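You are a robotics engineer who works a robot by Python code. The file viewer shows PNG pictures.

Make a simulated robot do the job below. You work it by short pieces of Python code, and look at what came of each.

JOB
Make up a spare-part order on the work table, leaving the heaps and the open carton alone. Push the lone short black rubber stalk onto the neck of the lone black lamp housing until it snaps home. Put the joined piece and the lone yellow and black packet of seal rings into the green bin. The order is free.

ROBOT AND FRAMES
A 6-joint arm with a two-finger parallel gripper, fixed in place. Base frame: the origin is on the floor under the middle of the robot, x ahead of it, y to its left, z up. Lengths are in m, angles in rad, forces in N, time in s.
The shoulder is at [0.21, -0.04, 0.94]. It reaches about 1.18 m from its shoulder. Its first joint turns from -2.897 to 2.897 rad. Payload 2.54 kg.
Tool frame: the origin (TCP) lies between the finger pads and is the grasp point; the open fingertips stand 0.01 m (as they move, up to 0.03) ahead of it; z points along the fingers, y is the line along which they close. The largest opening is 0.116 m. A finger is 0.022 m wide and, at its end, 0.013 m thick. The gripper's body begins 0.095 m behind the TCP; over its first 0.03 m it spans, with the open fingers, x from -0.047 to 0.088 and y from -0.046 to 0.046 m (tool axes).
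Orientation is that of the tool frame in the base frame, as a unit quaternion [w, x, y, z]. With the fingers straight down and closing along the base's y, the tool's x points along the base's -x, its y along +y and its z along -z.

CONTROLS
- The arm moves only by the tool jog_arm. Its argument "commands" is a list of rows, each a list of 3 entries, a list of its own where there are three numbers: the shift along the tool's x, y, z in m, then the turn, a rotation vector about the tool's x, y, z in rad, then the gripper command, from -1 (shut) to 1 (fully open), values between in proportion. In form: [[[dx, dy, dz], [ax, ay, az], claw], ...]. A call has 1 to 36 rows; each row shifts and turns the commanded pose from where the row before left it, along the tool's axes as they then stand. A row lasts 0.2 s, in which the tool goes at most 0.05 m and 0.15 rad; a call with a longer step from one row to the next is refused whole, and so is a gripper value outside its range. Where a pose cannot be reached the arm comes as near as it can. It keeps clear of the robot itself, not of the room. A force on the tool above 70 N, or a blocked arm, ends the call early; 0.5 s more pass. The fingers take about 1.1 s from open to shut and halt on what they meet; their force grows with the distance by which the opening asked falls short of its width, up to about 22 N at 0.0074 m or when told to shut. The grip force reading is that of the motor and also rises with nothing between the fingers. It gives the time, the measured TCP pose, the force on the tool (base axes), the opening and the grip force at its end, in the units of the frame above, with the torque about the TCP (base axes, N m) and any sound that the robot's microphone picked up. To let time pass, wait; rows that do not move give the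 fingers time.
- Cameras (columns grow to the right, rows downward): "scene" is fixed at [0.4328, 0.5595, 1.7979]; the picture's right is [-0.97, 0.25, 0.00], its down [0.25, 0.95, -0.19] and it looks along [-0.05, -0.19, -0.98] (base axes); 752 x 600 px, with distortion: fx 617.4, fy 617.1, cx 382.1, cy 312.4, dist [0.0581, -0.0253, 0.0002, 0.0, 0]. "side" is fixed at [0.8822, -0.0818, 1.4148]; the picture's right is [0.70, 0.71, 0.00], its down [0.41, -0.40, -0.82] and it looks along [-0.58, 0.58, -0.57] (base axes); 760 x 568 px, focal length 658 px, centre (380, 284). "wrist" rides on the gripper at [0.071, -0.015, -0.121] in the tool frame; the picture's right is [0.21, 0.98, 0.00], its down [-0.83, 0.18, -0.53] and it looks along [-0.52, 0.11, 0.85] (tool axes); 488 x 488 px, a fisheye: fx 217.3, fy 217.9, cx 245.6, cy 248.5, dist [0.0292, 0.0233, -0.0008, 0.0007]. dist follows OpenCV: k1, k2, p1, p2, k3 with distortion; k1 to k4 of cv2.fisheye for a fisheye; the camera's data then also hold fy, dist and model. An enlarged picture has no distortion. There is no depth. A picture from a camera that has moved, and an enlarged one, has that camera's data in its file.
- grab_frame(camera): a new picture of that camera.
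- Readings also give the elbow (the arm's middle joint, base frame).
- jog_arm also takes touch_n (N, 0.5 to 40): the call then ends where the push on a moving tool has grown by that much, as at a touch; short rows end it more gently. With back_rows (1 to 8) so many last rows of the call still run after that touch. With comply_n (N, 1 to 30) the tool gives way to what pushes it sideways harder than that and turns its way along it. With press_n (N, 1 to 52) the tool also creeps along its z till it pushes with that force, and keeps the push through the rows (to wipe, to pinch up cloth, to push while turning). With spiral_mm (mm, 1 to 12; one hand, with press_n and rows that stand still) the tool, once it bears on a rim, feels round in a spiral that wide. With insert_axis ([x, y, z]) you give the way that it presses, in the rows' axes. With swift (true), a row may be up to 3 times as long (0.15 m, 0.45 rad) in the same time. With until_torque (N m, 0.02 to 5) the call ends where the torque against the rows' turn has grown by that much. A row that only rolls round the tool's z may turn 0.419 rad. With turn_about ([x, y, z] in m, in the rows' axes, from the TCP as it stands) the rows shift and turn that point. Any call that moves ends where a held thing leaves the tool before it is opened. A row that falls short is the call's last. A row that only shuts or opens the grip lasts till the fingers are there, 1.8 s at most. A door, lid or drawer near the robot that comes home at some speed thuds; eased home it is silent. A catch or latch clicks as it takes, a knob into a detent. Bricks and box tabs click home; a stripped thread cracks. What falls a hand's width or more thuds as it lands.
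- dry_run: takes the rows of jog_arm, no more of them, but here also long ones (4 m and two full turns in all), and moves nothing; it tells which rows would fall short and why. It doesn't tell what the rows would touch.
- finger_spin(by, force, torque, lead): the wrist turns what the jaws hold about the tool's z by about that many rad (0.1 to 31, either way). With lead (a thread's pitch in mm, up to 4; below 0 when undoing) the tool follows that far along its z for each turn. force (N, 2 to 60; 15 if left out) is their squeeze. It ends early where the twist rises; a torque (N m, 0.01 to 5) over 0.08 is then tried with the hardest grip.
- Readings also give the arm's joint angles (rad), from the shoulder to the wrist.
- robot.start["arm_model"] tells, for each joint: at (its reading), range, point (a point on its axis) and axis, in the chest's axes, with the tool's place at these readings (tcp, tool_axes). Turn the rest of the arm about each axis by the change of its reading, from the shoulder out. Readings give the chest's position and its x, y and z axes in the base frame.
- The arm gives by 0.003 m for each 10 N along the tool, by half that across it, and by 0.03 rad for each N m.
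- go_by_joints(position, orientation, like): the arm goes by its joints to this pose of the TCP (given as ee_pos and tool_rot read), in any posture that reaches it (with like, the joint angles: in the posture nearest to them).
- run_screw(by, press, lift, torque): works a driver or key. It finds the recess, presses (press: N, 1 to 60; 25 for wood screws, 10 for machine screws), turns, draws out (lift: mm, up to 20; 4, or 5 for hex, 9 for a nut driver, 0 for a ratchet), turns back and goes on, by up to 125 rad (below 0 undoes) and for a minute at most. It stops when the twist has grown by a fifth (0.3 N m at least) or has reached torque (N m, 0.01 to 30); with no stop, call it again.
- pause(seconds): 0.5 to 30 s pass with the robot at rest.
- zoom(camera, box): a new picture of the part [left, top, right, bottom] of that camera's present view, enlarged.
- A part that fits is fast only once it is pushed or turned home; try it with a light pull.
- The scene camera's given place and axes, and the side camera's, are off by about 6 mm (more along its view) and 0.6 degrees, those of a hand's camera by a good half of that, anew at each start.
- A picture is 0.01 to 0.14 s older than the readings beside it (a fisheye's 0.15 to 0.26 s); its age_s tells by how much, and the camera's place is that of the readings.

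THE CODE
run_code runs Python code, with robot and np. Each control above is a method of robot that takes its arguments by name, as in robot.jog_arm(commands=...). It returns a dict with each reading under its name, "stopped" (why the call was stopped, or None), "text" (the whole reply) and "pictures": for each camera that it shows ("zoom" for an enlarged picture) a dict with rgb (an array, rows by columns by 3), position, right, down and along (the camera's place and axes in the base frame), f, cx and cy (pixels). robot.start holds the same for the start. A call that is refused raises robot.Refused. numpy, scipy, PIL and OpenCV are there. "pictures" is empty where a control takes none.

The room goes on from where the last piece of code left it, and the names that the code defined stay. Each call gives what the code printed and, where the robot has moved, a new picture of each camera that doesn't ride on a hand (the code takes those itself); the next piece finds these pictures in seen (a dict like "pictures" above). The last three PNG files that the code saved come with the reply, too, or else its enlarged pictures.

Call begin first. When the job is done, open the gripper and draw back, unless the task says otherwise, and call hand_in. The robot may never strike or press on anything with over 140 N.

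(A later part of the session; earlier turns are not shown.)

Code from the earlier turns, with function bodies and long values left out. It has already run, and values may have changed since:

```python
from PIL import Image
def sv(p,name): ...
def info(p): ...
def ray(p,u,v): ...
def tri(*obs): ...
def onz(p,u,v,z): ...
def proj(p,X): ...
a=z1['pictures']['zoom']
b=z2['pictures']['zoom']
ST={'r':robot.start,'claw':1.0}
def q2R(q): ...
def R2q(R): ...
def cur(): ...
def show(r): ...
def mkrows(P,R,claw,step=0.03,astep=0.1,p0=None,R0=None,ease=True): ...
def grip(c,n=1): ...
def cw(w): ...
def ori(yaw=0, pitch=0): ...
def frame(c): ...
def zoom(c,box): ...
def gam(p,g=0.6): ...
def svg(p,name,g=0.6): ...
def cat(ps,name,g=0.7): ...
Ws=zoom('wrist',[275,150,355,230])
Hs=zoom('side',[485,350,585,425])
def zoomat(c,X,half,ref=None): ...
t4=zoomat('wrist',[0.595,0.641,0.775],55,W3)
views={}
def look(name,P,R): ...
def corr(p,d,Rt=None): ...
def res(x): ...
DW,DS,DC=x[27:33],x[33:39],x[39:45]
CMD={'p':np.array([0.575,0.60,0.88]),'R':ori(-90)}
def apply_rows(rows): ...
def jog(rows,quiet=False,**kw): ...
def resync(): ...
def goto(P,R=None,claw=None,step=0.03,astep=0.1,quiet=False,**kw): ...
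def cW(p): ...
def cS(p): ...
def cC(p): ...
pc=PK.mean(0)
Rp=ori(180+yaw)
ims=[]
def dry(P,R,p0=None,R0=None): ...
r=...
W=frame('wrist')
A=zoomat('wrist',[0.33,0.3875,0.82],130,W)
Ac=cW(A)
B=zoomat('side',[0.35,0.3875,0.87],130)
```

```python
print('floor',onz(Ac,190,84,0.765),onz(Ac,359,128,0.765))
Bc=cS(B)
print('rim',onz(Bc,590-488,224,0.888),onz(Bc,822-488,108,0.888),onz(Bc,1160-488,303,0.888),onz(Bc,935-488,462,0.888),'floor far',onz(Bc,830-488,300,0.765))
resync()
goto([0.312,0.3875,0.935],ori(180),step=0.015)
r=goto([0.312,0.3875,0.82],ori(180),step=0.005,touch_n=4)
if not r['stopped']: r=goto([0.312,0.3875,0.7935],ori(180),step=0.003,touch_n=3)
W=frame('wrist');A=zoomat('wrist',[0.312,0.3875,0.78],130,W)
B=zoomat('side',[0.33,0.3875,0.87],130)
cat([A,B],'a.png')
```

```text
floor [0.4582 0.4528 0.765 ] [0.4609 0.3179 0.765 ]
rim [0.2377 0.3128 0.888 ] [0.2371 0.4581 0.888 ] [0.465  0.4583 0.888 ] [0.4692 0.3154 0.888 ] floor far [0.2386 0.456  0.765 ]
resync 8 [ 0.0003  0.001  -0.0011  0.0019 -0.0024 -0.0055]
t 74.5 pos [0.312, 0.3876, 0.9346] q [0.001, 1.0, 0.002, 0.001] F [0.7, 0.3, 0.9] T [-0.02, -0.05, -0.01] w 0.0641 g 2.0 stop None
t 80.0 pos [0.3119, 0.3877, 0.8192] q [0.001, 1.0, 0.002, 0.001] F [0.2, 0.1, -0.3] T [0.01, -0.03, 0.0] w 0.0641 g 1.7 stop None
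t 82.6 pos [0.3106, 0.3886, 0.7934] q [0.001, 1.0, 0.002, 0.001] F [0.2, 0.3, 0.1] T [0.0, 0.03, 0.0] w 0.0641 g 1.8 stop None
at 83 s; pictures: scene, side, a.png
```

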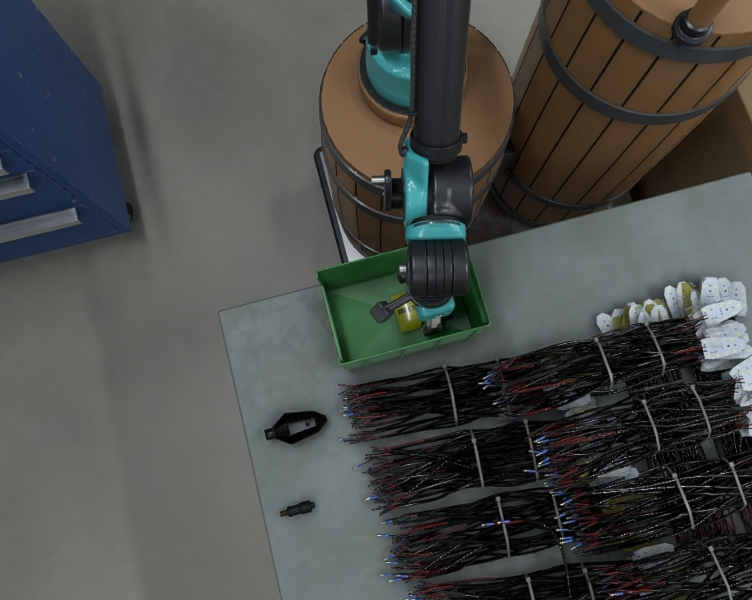

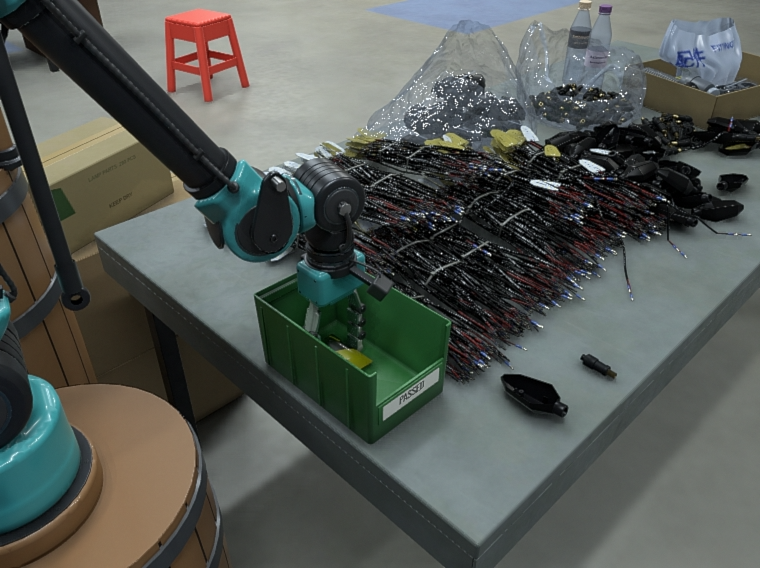

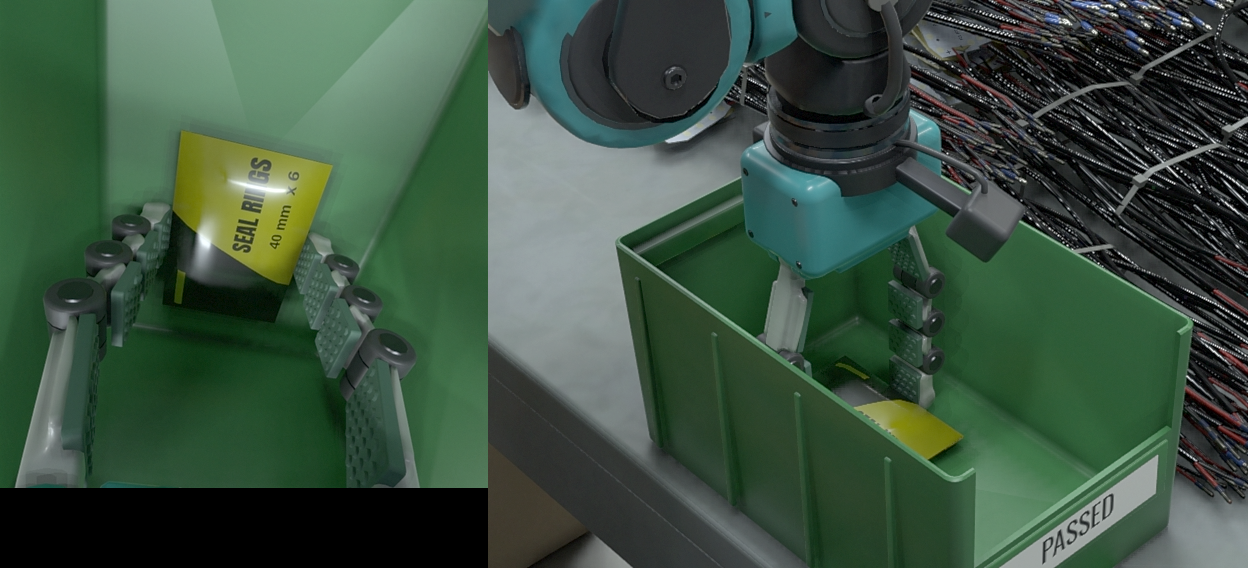

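```python
r=goto([0.302,0.386,0.7925],ori(180),step=0.003,touch_n=3)
grip(cw(0.073));robot.pause(seconds=0.5)
r=goto([0.304,0.386,0.85],ori(180),step=0.01)
r=goto([0.31,0.386,0.96],ori(180),step=0.02)
W=frame('wrist');A=zoomat('wrist',[0.33,0.3875,0.78],100,W)
goto([0.50,0.45,1.0],ori(90),astep=0.14)
goto([0.59,0.60,0.95],ori(0),astep=0.14)
cat([A],'a.png')
# stalk axis from the earlier views
V=views
def cv_(k,yw): return corr(V[k]['S'],DW,ori(yw))
print('thread end',tri((cv_('y90',90),644-488,226),(cv_('y180',175),696-488,130),(cv_('ym90',-90),843-488,238),(cS(b),680,249),(cC(a),293,530)))
print('spigot end',tri((cv_('y90',90),853-488,263),(cv_('ym90',-90),579-488,176),(corr(t4,DW,ori(0)),826-488,89),(corr(Ws,DW,ori(0)),753-488,163),(cC(a),437,491)))
print('neck end',tri((corr(V['y180']['H'],DW,ori(175)),219,83),(cS(Hs),608,466),(corr(V['y90']['H'],DW,ori(90)),75,252),(corr(V['ym90']['H'],DW,ori(-90)),397,235)))
```

```text
t 84.1 pos [0.302, 0.387, 0.7918] q [0.001, 1.0, 0.002, 0.001] F [-0.2, 0.5, 1.1] T [0.03, -0.01, 0.02] w 0.0641 g 1.9 stop None
t 84.9 pos [0.302, 0.3865, 0.7916] q [0.001, 1.0, 0.002, 0.0] F [0.1, -0.8, -0.3] T [0.0, -0.02, 0.0] w 0.0724 g 0.0 stop None
t 87.3 pos [0.3041, 0.3855, 0.849] q [0.001, 1.0, 0.002, 0.0] F [1.0, -0.8, -0.1] T [-0.01, 0.0, 0.0] w 0.0724 g 0.1 stop None
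t 89.2 pos [0.3101, 0.3863, 0.9588] q [0.001, 1.0, 0.002, 0.0] F [0.5, -0.3, 0.6] T [-0.01, -0.01, -0.03] w 0.0728 g 0.1 stop None
t 92.6 pos [0.4998, 0.452, 0.9973] q [-0.001, -0.706, 0.708, -0.002] F [0.6, 0.0, -0.2] T [-0.02, 0.02, 0.02] w 0.0728 g 0.1 stop None
t 96.4 pos [0.5882, 0.6008, 0.9498] q [0.0, -0.001, 1.0, 0.001] F [-0.3, -0.4, 0.4] T [0.02, -0.02, 0.02] w 0.0728 g 0.3 stop None
thread end (array([0.6205, 0.6512, 0.77  ]), [0.0008, 0.0014, 0.0006, 0.0005, 0.0002])
spigot end (array([0.5649, 0.6508, 0.772 ]), [0.0009, 0.0005, 0.0008, 0.0002, 0.0007])
neck end (array([0.6141, 0.5262, 0.7838]), [0.001, 0.0001, 0.0007, 0.0007])
at 96 s; pictures: scene, side, a.png
```

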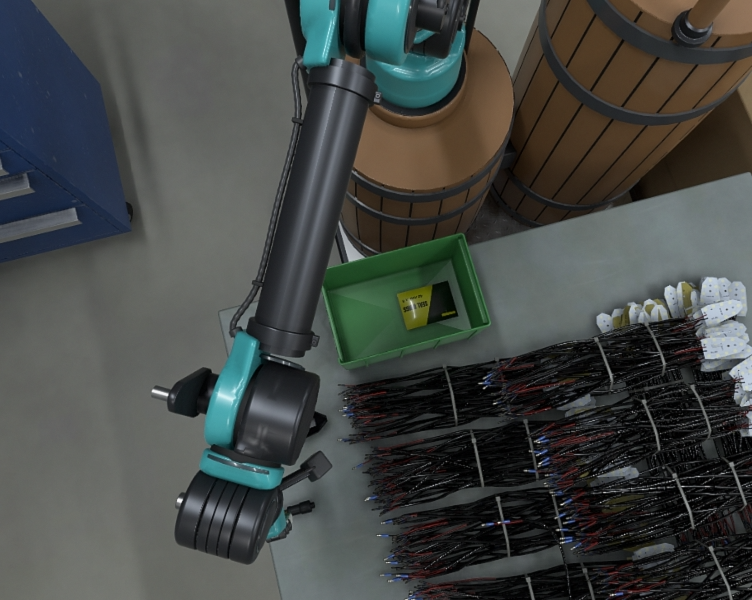

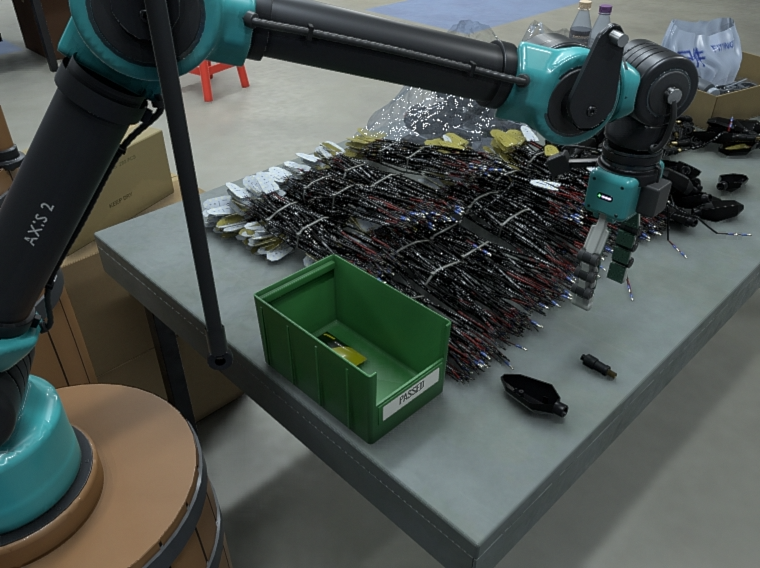

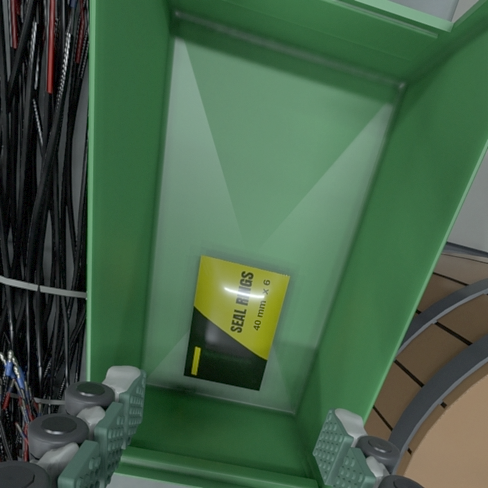

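```python
goto([0.59,0.62,0.95],ori(90),astep=0.14)
goto([0.59,0.651,0.93],ori(180),astep=0.14)
print(ST['r']['joint angles'])
def drypath(L):
    p0,R0=CMD['p'],CMD['R'];rows=[]
    for P,R in L:
        rows+=mkrows(P,R,ST['claw'],0.2,0.3,p0,R0,ease=False);p0,R0=np.array(P,float),R
    return len(rows),robot.dry_run(commands=rows)['text']
for al in (30,40):
    for hd in (180,165,150):
        print(al,hd,drypath([([0.575,0.651,0.79],ori(180,al)),([0.60,0.651,0.90],ori(180,0)),([0.615,0.65,0.87],ori(hd,al-90)),([0.615,0.65,0.80],ori(hd,al-90))]))
A=zoom('side',[420,250,620,400]);Bq=zoom('scene',[320,365,480,560])
cat([A,Bq],'a.png')
```

```text
t 99.7 pos [0.5888, 0.6213, 0.949] q [-0.001, 0.708, -0.707, -0.001] F [-0.1, 0.8, -0.3] T [-0.01, 0.02, 0.01] w 0.0728 g 0.0 stop None
t 102.7 pos [0.5898, 0.6507, 0.9287] q [0.001, 1.0, 0.002, 0.002] F [0.0, -0.5, -0.3] T [0.02, 0.02, 0.02] w 0.0728 g 0.0 stop None
[-1.07, 0.745, 0.0, 1.805, -0.002, 1.567, -2.075]
30 180 (9, 'would fall short: row 8, 9 (row 8: joint 5 at its end (1 is at the shoulder); short by 0.009 m and 0.297 rad; no clear posture reaches the last pose from here; it does with the tool turned by [0.087, -0.192, -0.157] rad about the base axes)')
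30 165 (9, 'every row is in reach')
30 150 (9, 'every row is in reach')
40 180 (10, 'would fall short: row 9, 10 (row 9: joint 5 at its end (1 is at the shoulder); short by 0.005 m and 0.122 rad; no clear posture reaches the last pose from here; it does with the tool turned by [0.175, 0.0, -0.192] rad about the base axes)')
40 165 (11, 'every row is in reach')
40 150 (11, 'every row is in reach')
at 103 s; pictures: scene, side, a.png
```

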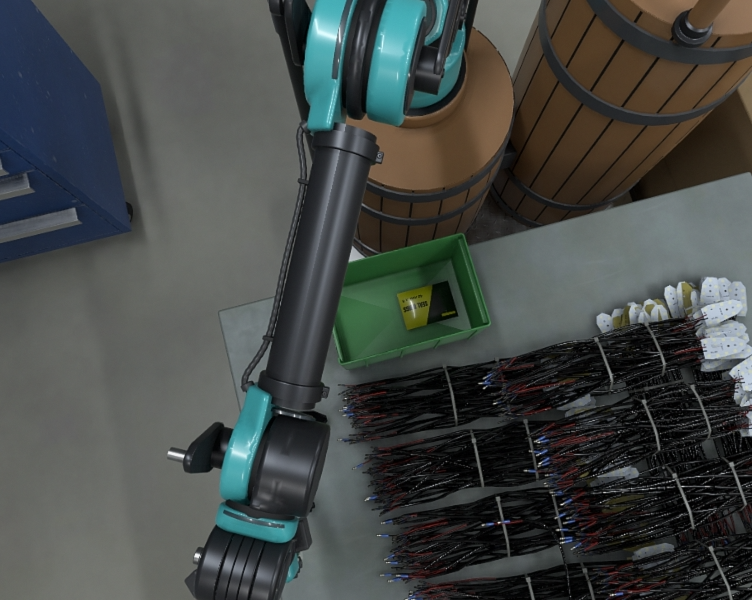

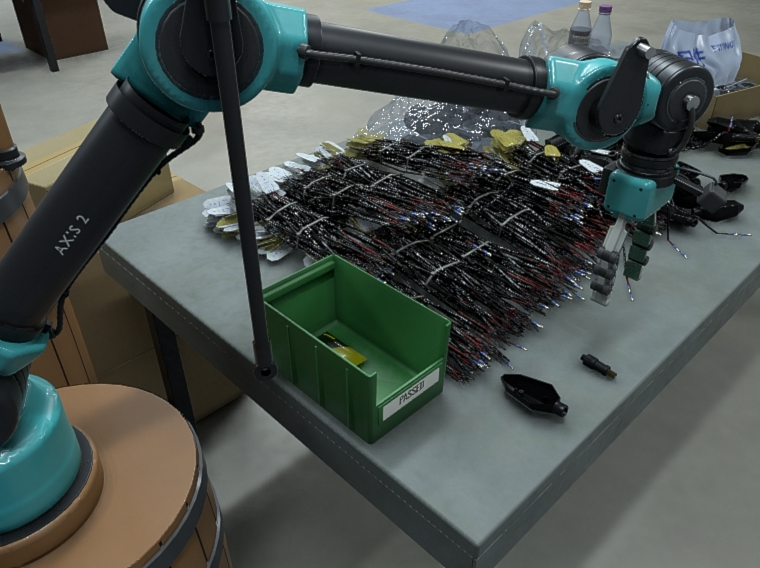

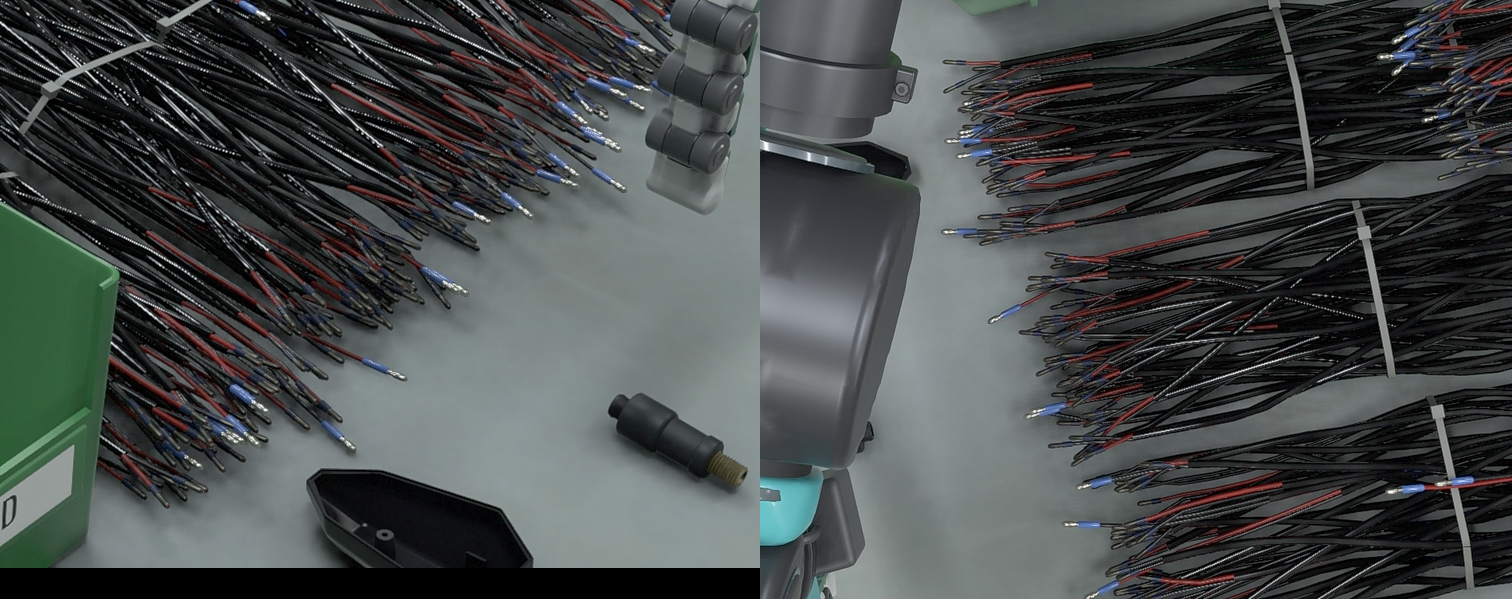

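```python
resync()
Rg=ori(180,30)
goto([0.571,0.651,0.87],Rg,claw=cw(0.04))
goto([0.571,0.651,0.815],Rg,step=0.015)
resync()
r=goto([0.571,0.651,0.7932],Rg,step=0.003,touch_n=3)
W=frame('wrist');A=zoomat('wrist',[0.59,0.651,0.772],55,W);Ac=cW(A)
B=zoomat('side',[0.585,0.651,0.78],55)
cat([A,B],'a.png')
```

```text
resync 11 [-0.0004  0.0006 -0.0009 -0.0014 -0.0012  0.003 ]
t 104.8 pos [0.5703, 0.6504, 0.8682] q [-0.001, 0.966, 0.001, 0.258] F [-1.1, 0.1, 0.0] T [0.0, -0.02, 0.0] w 0.0397 g 0.1 stop None
t 106.2 pos [0.571, 0.6514, 0.8151] q [0.0, 0.966, 0.001, 0.258] F [0.3, -0.2, 0.1] T [0.0, 0.0, 0.04] w 0.0397 g 0.1 stop None
resync 2 [-0.0003 -0.0001 -0.0008  0.0004  0.0016  0.0022]
t 108.5 pos [0.5701, 0.6516, 0.7937] q [0.0, 0.966, 0.001, 0.257] F [-0.3, -1.2, -0.2] T [0.0, 0.01, 0.0] w 0.0397 g 0.0 stop None
at 109 s; pictures: scene, side, a.png
```

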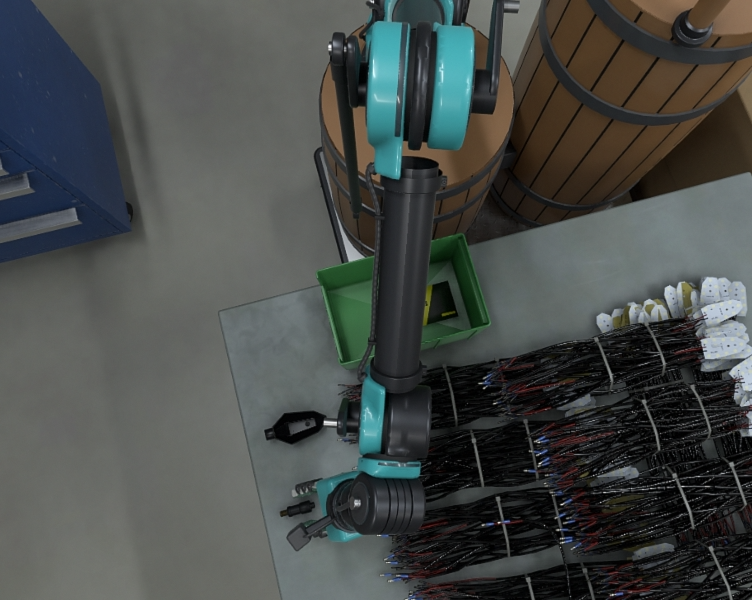

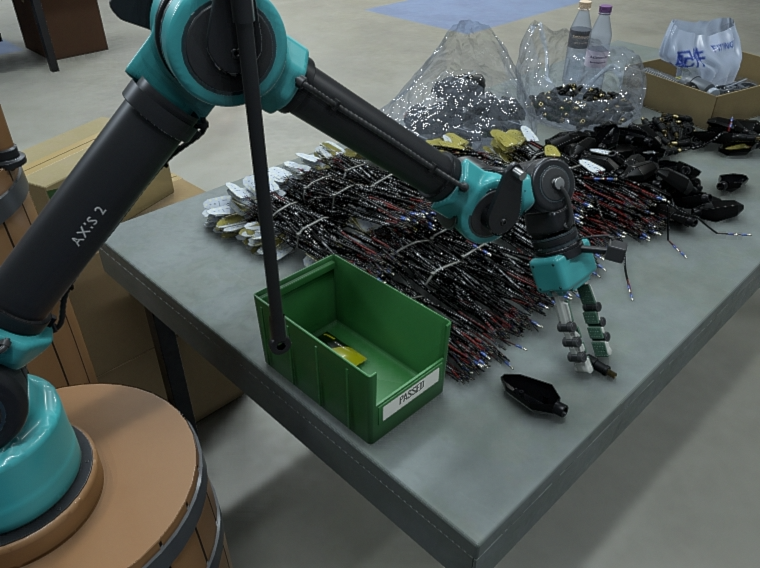

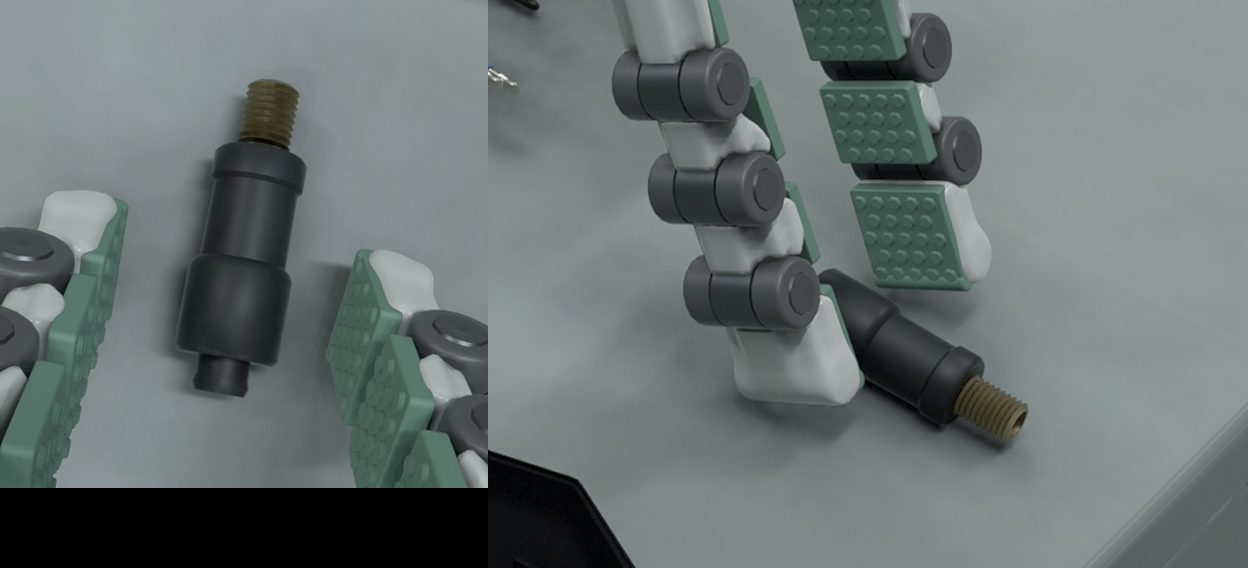

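```python
grip(cw(0.025))
for z in (0.7922,0.7912,0.7902,0.7892):
    goto([0.571,0.651,z],Rg,quiet=True);r=robot.pause(seconds=0.8);ST['r']=r;show(r)
    if r['contact_force'][2]>1.2: break
print(z)
goto([0.571,0.651,z+0.0015],Rg)
grip(cw(0.0215));grip(cw(0.0175));r=robot.pause(seconds=0.5);show(r)
W=frame('wrist');A=zoomat('wrist',[0.59,0.651,0.772],55,W);Ac=cW(A)
B=zoomat('side',[0.585,0.651,0.78],55)
cat([A,B],'a.png')
```

```text
t 109.3 pos [0.5703, 0.6515, 0.794] q [0.001, 0.966, -0.004, 0.257] F [0.1, 0.1, -0.4] T [-0.04, 0.01, 0.0] w 0.0242 g 0.0 stop None
t 110.8 pos [0.57, 0.6509, 0.7923] q [0.001, 0.966, -0.004, 0.257] F [-0.1, -0.5, 0.1] T [-0.01, -0.03, -0.01] w 0.0242 g 0.0 stop None
t 112.0 pos [0.5702, 0.6517, 0.7923] q [0.001, 0.966, -0.004, 0.257] F [0.6, 0.0, -0.4] T [0.02, -0.01, 0.03] w 0.0242 g 0.1 stop None
t 113.4 pos [0.5709, 0.6527, 0.7907] q [0.001, 0.966, -0.004, 0.257] F [-0.6, -0.2, 0.9] T [0.05, 0.01, 0.03] w 0.0245 g 0.0 stop None
t 114.5 pos [0.5709, 0.6527, 0.7906] q [0.001, 0.966, -0.004, 0.258] F [0.0, 0.6, 4.6] T [0.03, -0.02, -0.01] w 0.0245 g 0.1 stop None
0.7892
t 114.9 pos [0.571, 0.6526, 0.7907] q [0.001, 0.966, -0.004, 0.257] F [-0.2, -0.2, 0.5] T [0.02, 0.0, -0.01] w 0.0245 g 0.1 stop None
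t 115.8 pos [0.5707, 0.6525, 0.7905] q [0.003, 0.965, -0.003, 0.261] F [0.3, 0.7, 0.5] T [0.05, 0.02, -0.02] w 0.0214 g 0.2 stop None
t 116.9 pos [0.5707, 0.653, 0.7904] q [0.0, 0.965, -0.003, 0.262] F [-0.9, -0.1, -0.2] T [0.0, 0.0, -0.01] w 0.0176 g 0.2 stop None
t 117.4 pos [0.5709, 0.6529, 0.7907] q [0.0, 0.965, -0.003, 0.262] F [0.1, 0.7, -0.5] T [-0.01, 0.0, 0.04] w 0.0176 g 0.0 stop None
at 117 s; pictures: scene, side, a.png
```

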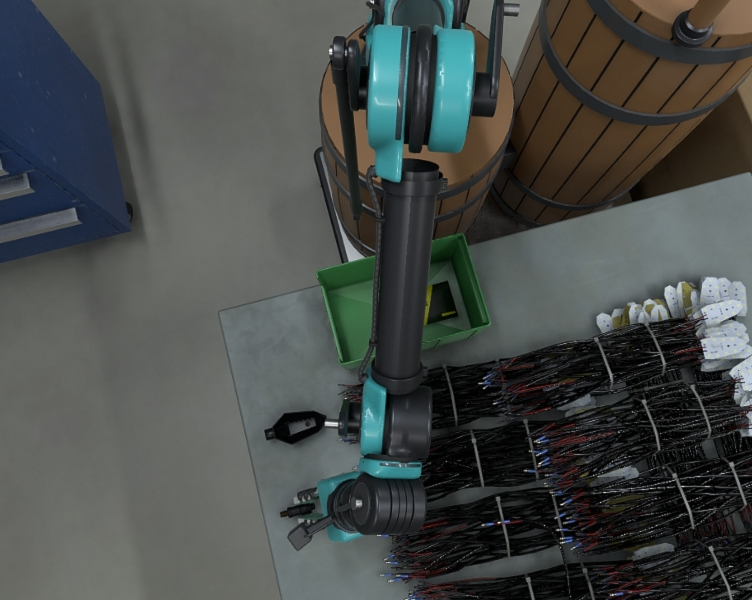

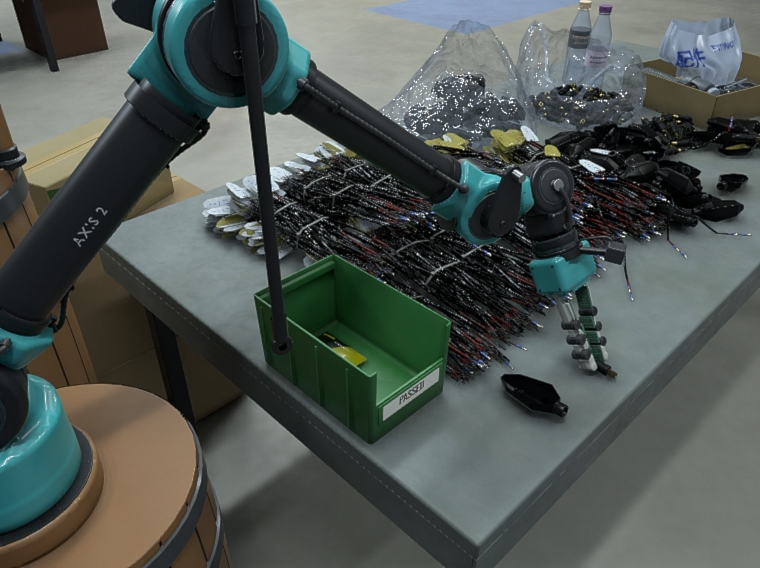

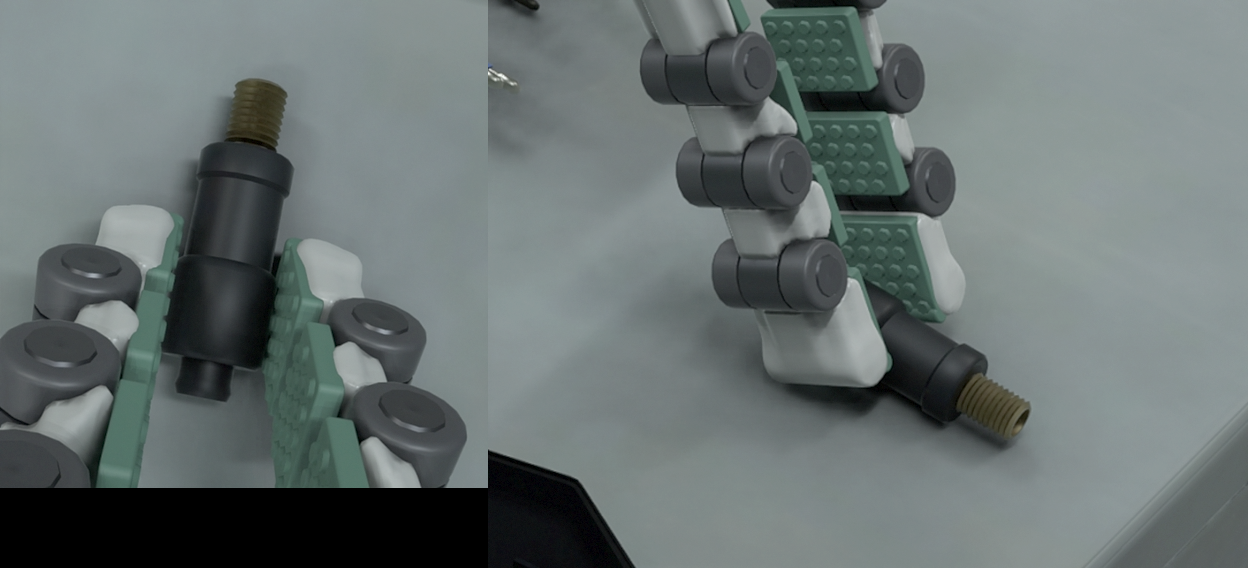

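```python
r=grip(cw(0.0135));r=robot.pause(seconds=0.5);show(r)
W=frame('wrist');A0=zoomat('wrist',[0.59,0.651,0.772],55,W)
Pg,Rg_=CMD['p'].copy(),CMD['R']
if r['gripper_force']>3:
    goto([0.571,0.651,0.83],Rg,step=0.01)
W=frame('wrist');A=zoomat('wrist',np.array([0.59,0.651,0.772])+CMD['p']-Pg,55,W);Ac=cW(A)
B=zoomat('side',np.array([0.585,0.651,0.78])+CMD['p']-Pg,55)
cat([A0,A,B],'a.png')
```

```text
t 118.4 pos [0.5709, 0.6527, 0.791] q [0.0, 0.965, -0.003, 0.262] F [2.3, 0.2, 1.7] T [0.01, -0.1, 0.01] w 0.0172 g 10.3 stop None
t 118.9 pos [0.5707, 0.6527, 0.791] q [0.0, 0.965, -0.003, 0.262] F [1.2, -0.8, 2.4] T [-0.02, -0.1, 0.01] w 0.0172 g 10.1 stop None
t 120.5 pos [0.571, 0.6509, 0.8303] q [0.0, 0.965, -0.004, 0.261] F [0.4, -0.8, -0.6] T [0.0, 0.04, 0.01] w 0.0172 g 10.4 stop None
at 121 s; pictures: scene, side, a.png
```

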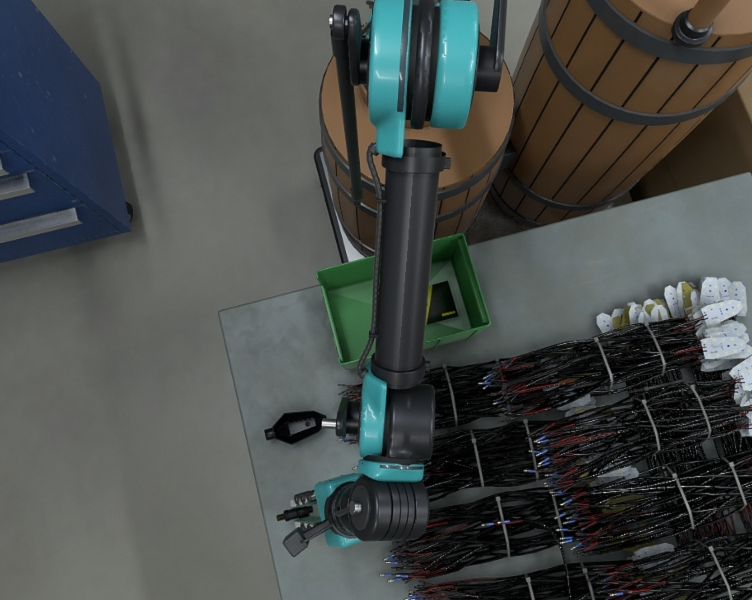

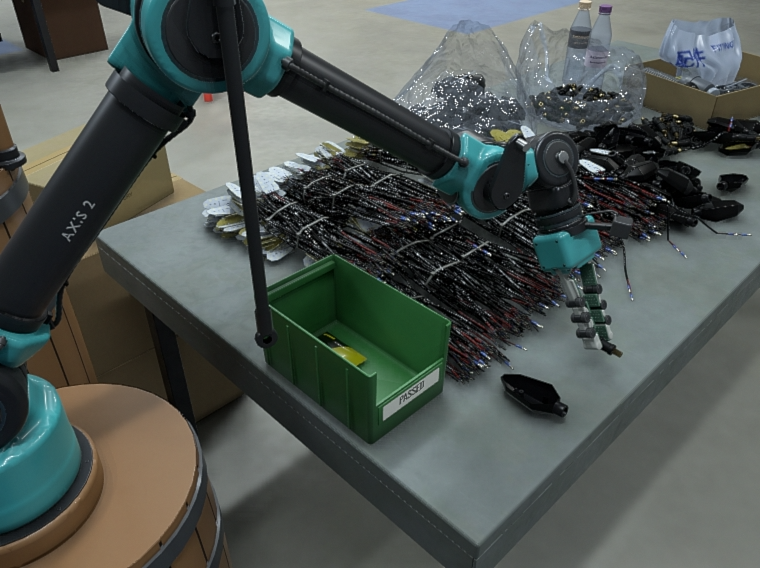

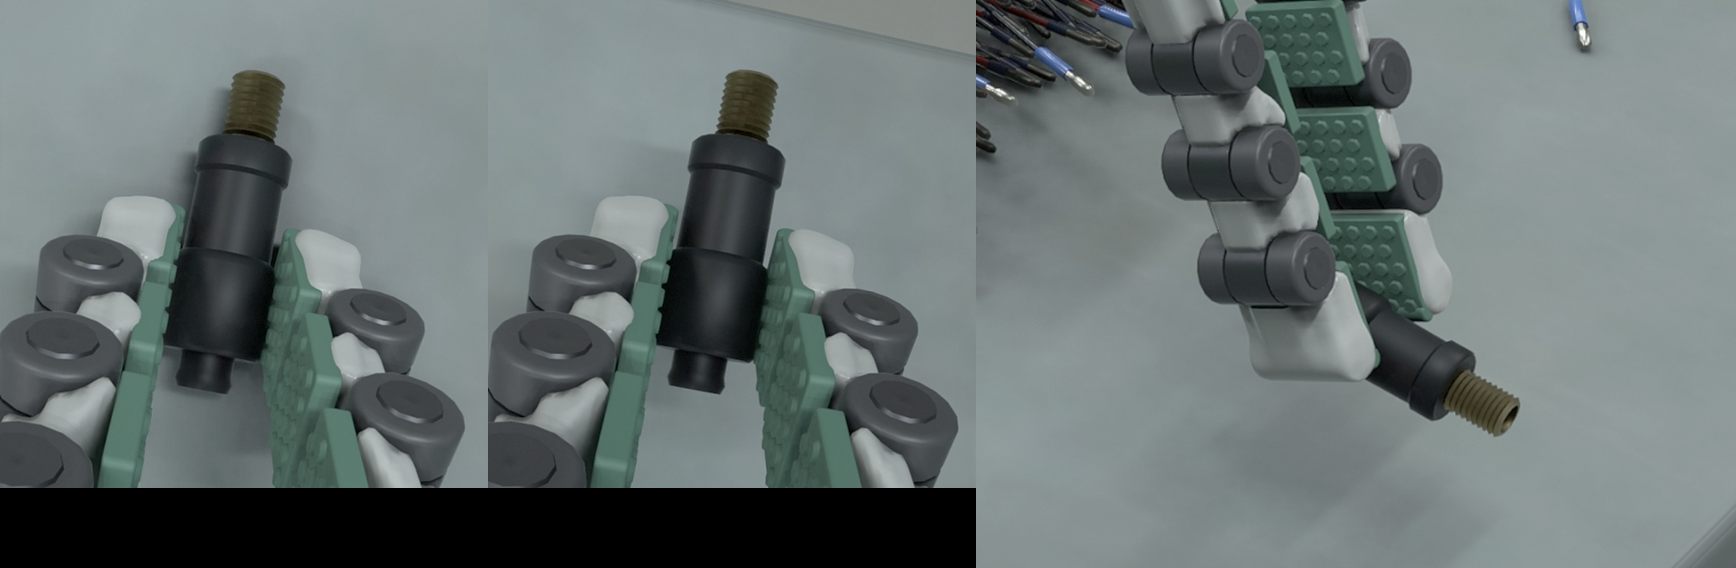

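```python
HD=160
goto([0.58,0.651,0.92],Rg,step=0.02)
goto([0.61,0.651,0.92],ori(170,-15),astep=0.1)
Rs=ori(HD,-60)
goto([0.62,0.653,0.90],Rs,astep=0.1)
print(ST['r']['joint angles'])
goto([0.62,0.653,0.835],Rs,step=0.015)
print(ST['r']['joint angles'])
resync()
th_t=Rg.inv().apply([0.0495,0,-0.0207]);sp_t=Rg.inv().apply([-0.006,0,-0.019])
def T2B(v): return CMD['p']+CMD['R'].apply(v)
mid=T2B((th_t+sp_t)/2);print(mid)
W=frame('wrist');A=zoomat('wrist',mid,60,W);Ac=cW(A)
B=zoomat('side',mid,45);Bc=cS(B)
C=zoomat('scene',mid,45);Cc=cC(C)
cat([A,B],'a.png',0.5);svg(C,'b.png',0.5)
```

```text
t 122.4 pos [0.5797, 0.6505, 0.9213] q [0.0, 0.965, -0.004, 0.261] F [0.1, -0.6, -0.2] T [0.04, 0.01, 0.01] w 0.0172 g 10.2 stop None
t 124.9 pos [0.6105, 0.6506, 0.9201] q [-0.012, 0.987, -0.089, -0.13] F [-0.7, 1.4, 0.4] T [-0.03, -0.02, -0.01] w 0.0172 g 10.6 stop None
t 127.6 pos [0.6201, 0.6526, 0.9005] q [-0.087, 0.852, -0.151, -0.494] F [-0.5, 1.4, -0.5] T [0.02, 0.0, 0.01] w 0.0172 g 9.7 stop None
[-0.794, 1.082, 0.0, 1.89, 1.007, 1.937, -1.796]
t 129.3 pos [0.6201, 0.6544, 0.8355] q [-0.087, 0.852, -0.151, -0.494] F [0.5, 0.2, -0.8] T [-0.03, 0.01, -0.01] w 0.0172 g 10.3 stop None
[-0.794, 1.155, 0.0, 1.988, 1.007, 1.937, -1.794]
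resync 15 [-0.0003  0.0008  0.0005  0.0003  0.0003 -0.006 ]
[0.6011 0.6607 0.8137]
at 129 s; pictures: scene, side, a.png, b.png
```

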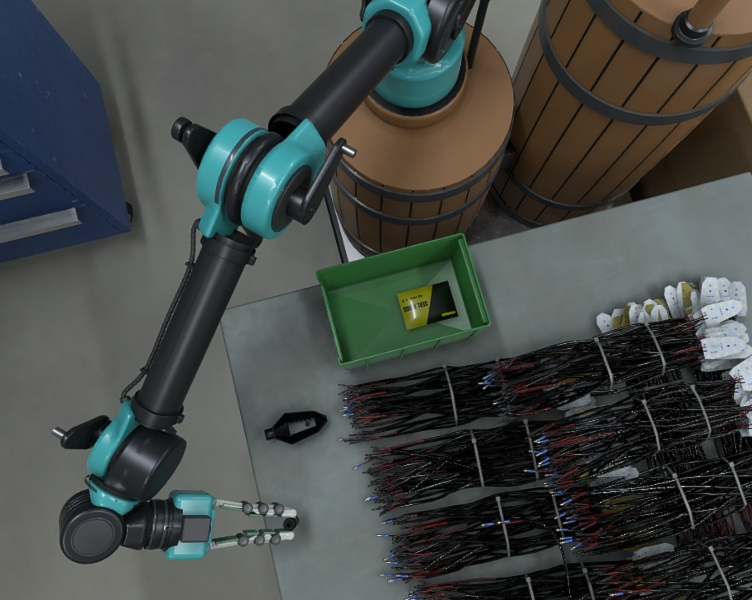

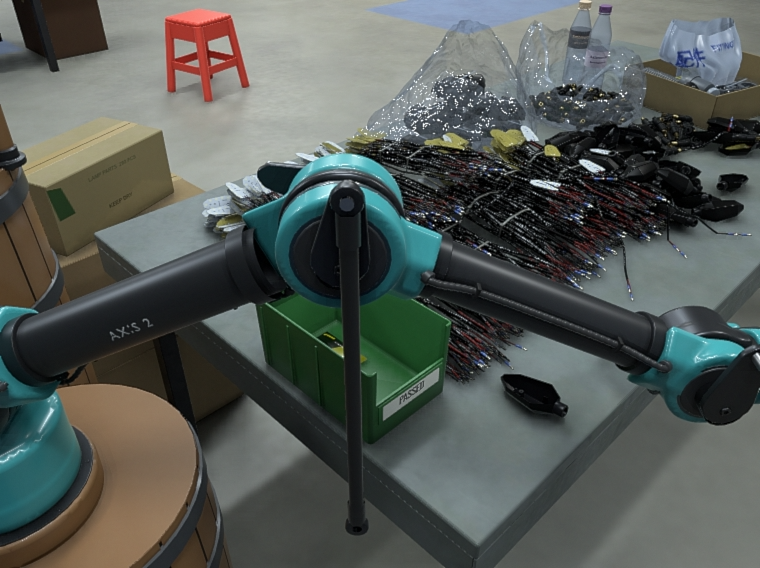

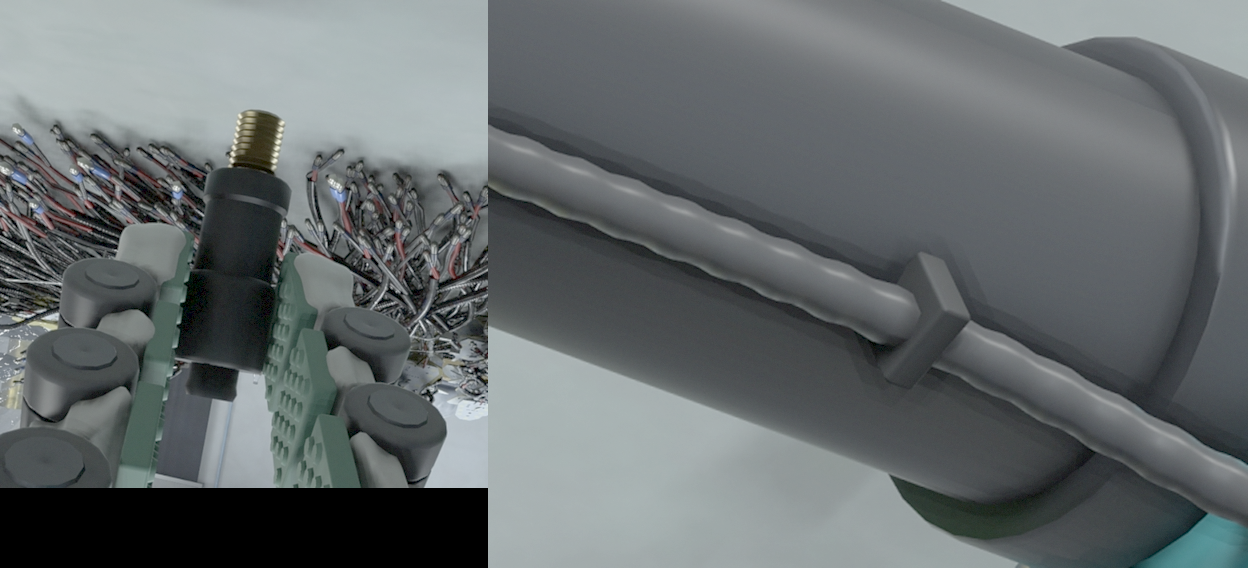

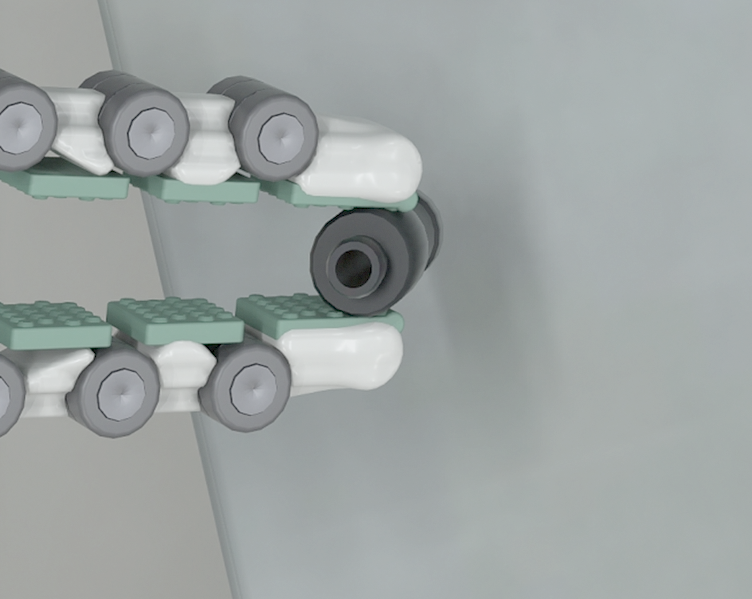

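```python
from PIL import ImageDraw
PROF=[(0,0.0048),(0.0065,0.0048),(0.0065,0.0098),(0.0235,0.0098),(0.0235,0.0081),(0.039,0.0081),(0.039,0.0087),(0.044,0.0087),(0.044,0.005),(0.0556,0.005)]
def circ(c,ax,r,n=48):
    ax=np.array(ax)/np.linalg.norm(ax);u=np.cross(ax,[0.3,0.9,0.1]);u/=np.linalg.norm(u);v=np.cross(ax,u)
    t=np.linspace(0,2*np.pi,n+1)[:,None]
    return np.array(c)+r*(np.cos(t)*u+np.sin(t)*v)
def overlay(p,curves,g=0.5,col=(255,60,60),k=1,crop=None):
    im=Image.fromarray(gam(p,g))
    if k!=1: im=im.resize((im.width*k,im.height*k),Image.BICUBIC)
    d=ImageDraw.Draw(im)
    for c in curves:
        uv=(proj(p,c)+0.5)*k-0.5
        d.line([tuple(x) for x in uv],fill=col,width=1)
    if crop is not None: im=im.crop([int(x*k) for x in crop])
    return np.array(im)
def stalk(top,ax): return [circ(top+np.array(ax)*s,ax,r) for s,r in PROF]
X,e=tri((Cc,353,268),(Ac,211,398));print('spigot top',X,e,'model',T2B(sp_t))
TOP=X
cv=stalk(X,[0,0,-1])
cat([overlay(Ac,cv,k=2,crop=[120,80,350,430]),overlay(Cc,cv,k=3,crop=[270,160,490,360])],'a.png')
```

```text
spigot top [0.5993 0.6618 0.8435] [0.001, 0.001] model [0.6019 0.6604 0.8415]
at 129 s; pictures: a.png
```

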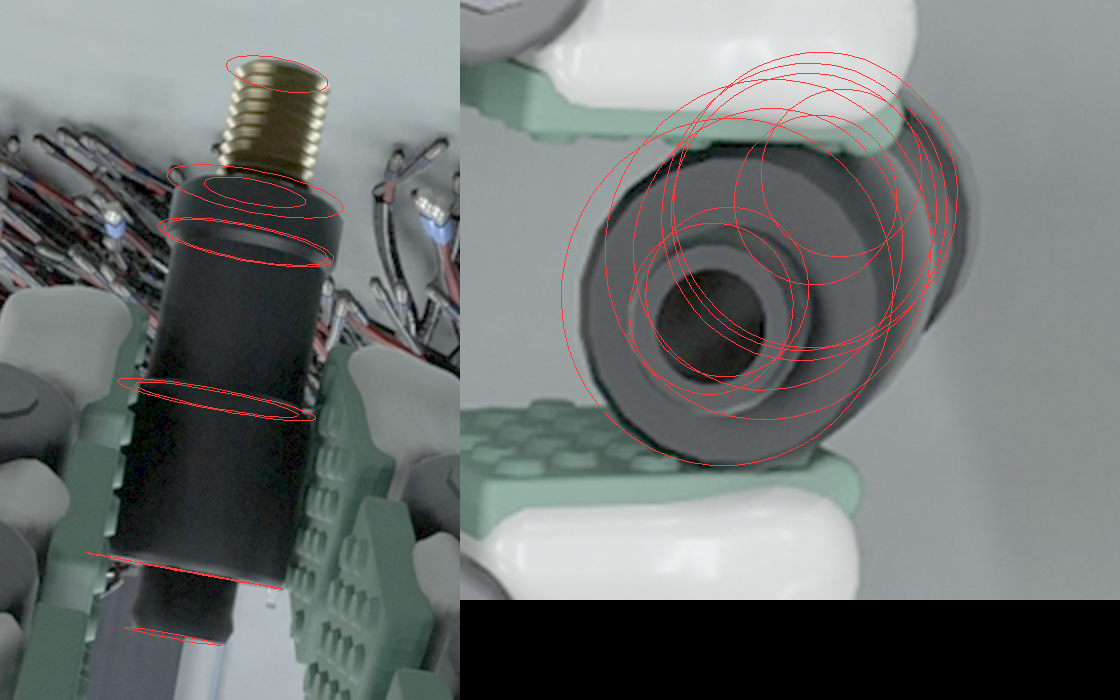

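```python
Rs=ori(HD,-58.5)
goto([0.62,0.653,0.8175],Rs,step=0.005)
for z in np.arange(0.8145,0.806,-0.0008):
    goto([0.62,0.653,z],Rs,quiet=True);r=jog([[[0,0,0],[0,0,0],ST['claw']]]*4,quiet=True);print(round(z,4),r['ee_pos'],r['contact_force'],r['ft_torque'])
    if r['contact_force'][2]>1.2: break
mid=T2B((th_t+sp_t)/2)
W=frame('wrist');A=zoomat('wrist',mid,60,W);Ac=cW(A)
C=zoomat('scene',mid,45);Cc=cC(C)
cat([A,C],'a.png',0.5)
```

```text
t 130.7 pos [0.6205, 0.6524, 0.8173] q [-0.084, 0.859, -0.151, -0.482] F [-0.5, -0.6, 0.5] T [0.0, -0.02, -0.01] w 0.0172 g 10.0 stop None
0.8145 [0.6201, 0.6531, 0.8145] [-0.9, -0.3, -0.2] [0.0, -0.04, -0.01]
0.8137 [0.6208, 0.6539, 0.8141] [0.1, 0.1, 0.4] [0.0, 0.03, -0.03]
0.8129 [0.6196, 0.6519, 0.8127] [-0.8, 0.1, -0.3] [0.02, -0.02, 0.02]
0.8121 [0.6202, 0.6503, 0.8116] [0.3, -0.6, 0.6] [0.01, 0.01, 0.01]
0.8113 [0.6202, 0.6503, 0.8116] [0.6, -0.2, -0.7] [0.0, 0.01, 0.0]
0.8105 [0.6202, 0.6509, 0.811] [-1.0, 0.4, -0.9] [0.06, 0.02, -0.01]
0.8097 [0.6199, 0.651, 0.8104] [0.0, -0.4, -1.2] [-0.01, 0.02, 0.02]
0.8089 [0.6202, 0.651, 0.8102] [-0.7, -0.3, 1.9] [0.03, 0.1, 0.04]
at 142 s; pictures: scene, side, a.png
```

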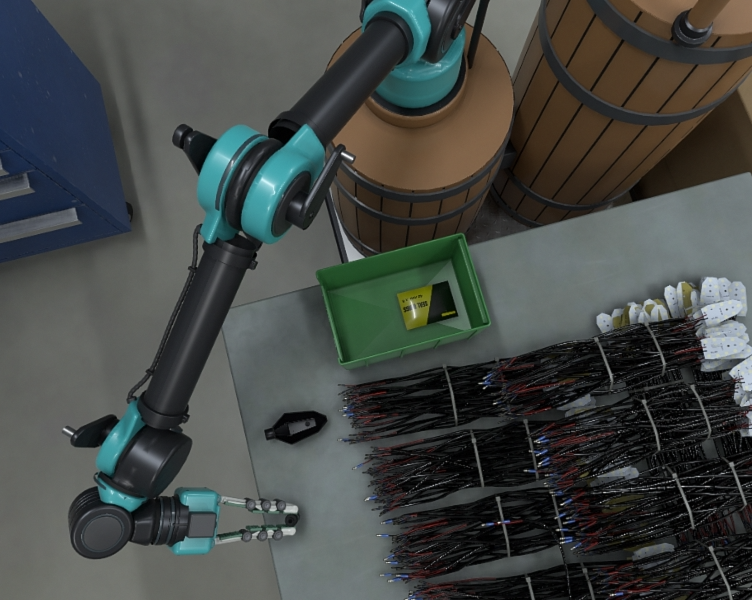

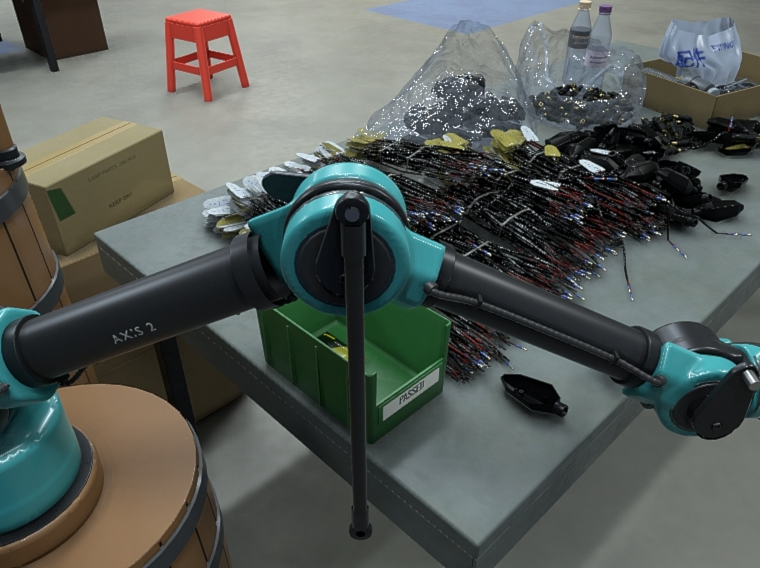

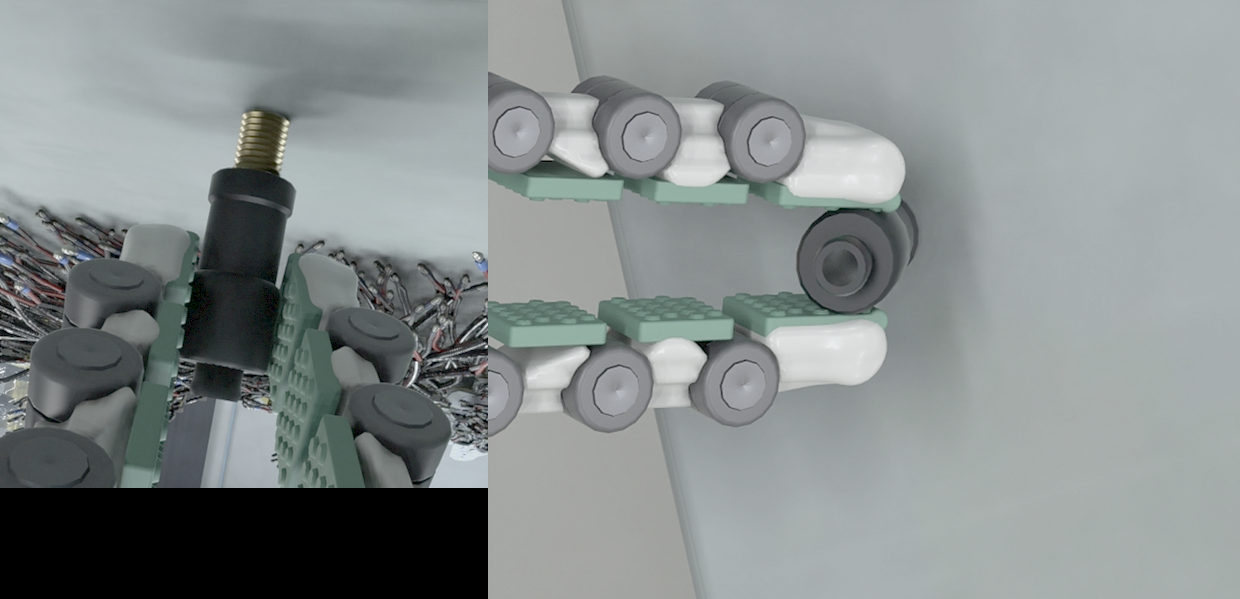

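```python
goto([0.62,0.653,0.8093],Rs,quiet=True)
grip(cw(0.0175));grip(cw(0.022));r=robot.pause(seconds=1);show(r)
W=frame('wrist');A=zoomat('wrist',mid,60,W)
C=zoomat('scene',mid,45)
cat([A,C],'a.png',0.5)
```

```text
t 143.0 pos [0.6187, 0.6502, 0.8084] q [-0.083, 0.86, -0.153, -0.48] F [-0.3, -0.2, 1.2] T [0.01, 0.03, -0.02] w 0.0178 g 0.0 stop None
t 143.5 pos [0.6193, 0.6521, 0.8083] q [-0.086, 0.86, -0.15, -0.481] F [-0.2, -0.2, -0.3] T [0.02, -0.04, 0.02] w 0.0221 g 0.1 stop None
t 144.6 pos [0.6193, 0.6521, 0.8083] q [-0.086, 0.86, -0.15, -0.481] F [-0.1, -0.7, 0.3] T [0.01, 0.0, 0.0] w 0.0221 g 0.1 stop None
at 145 s; pictures: scene, side, a.png
```

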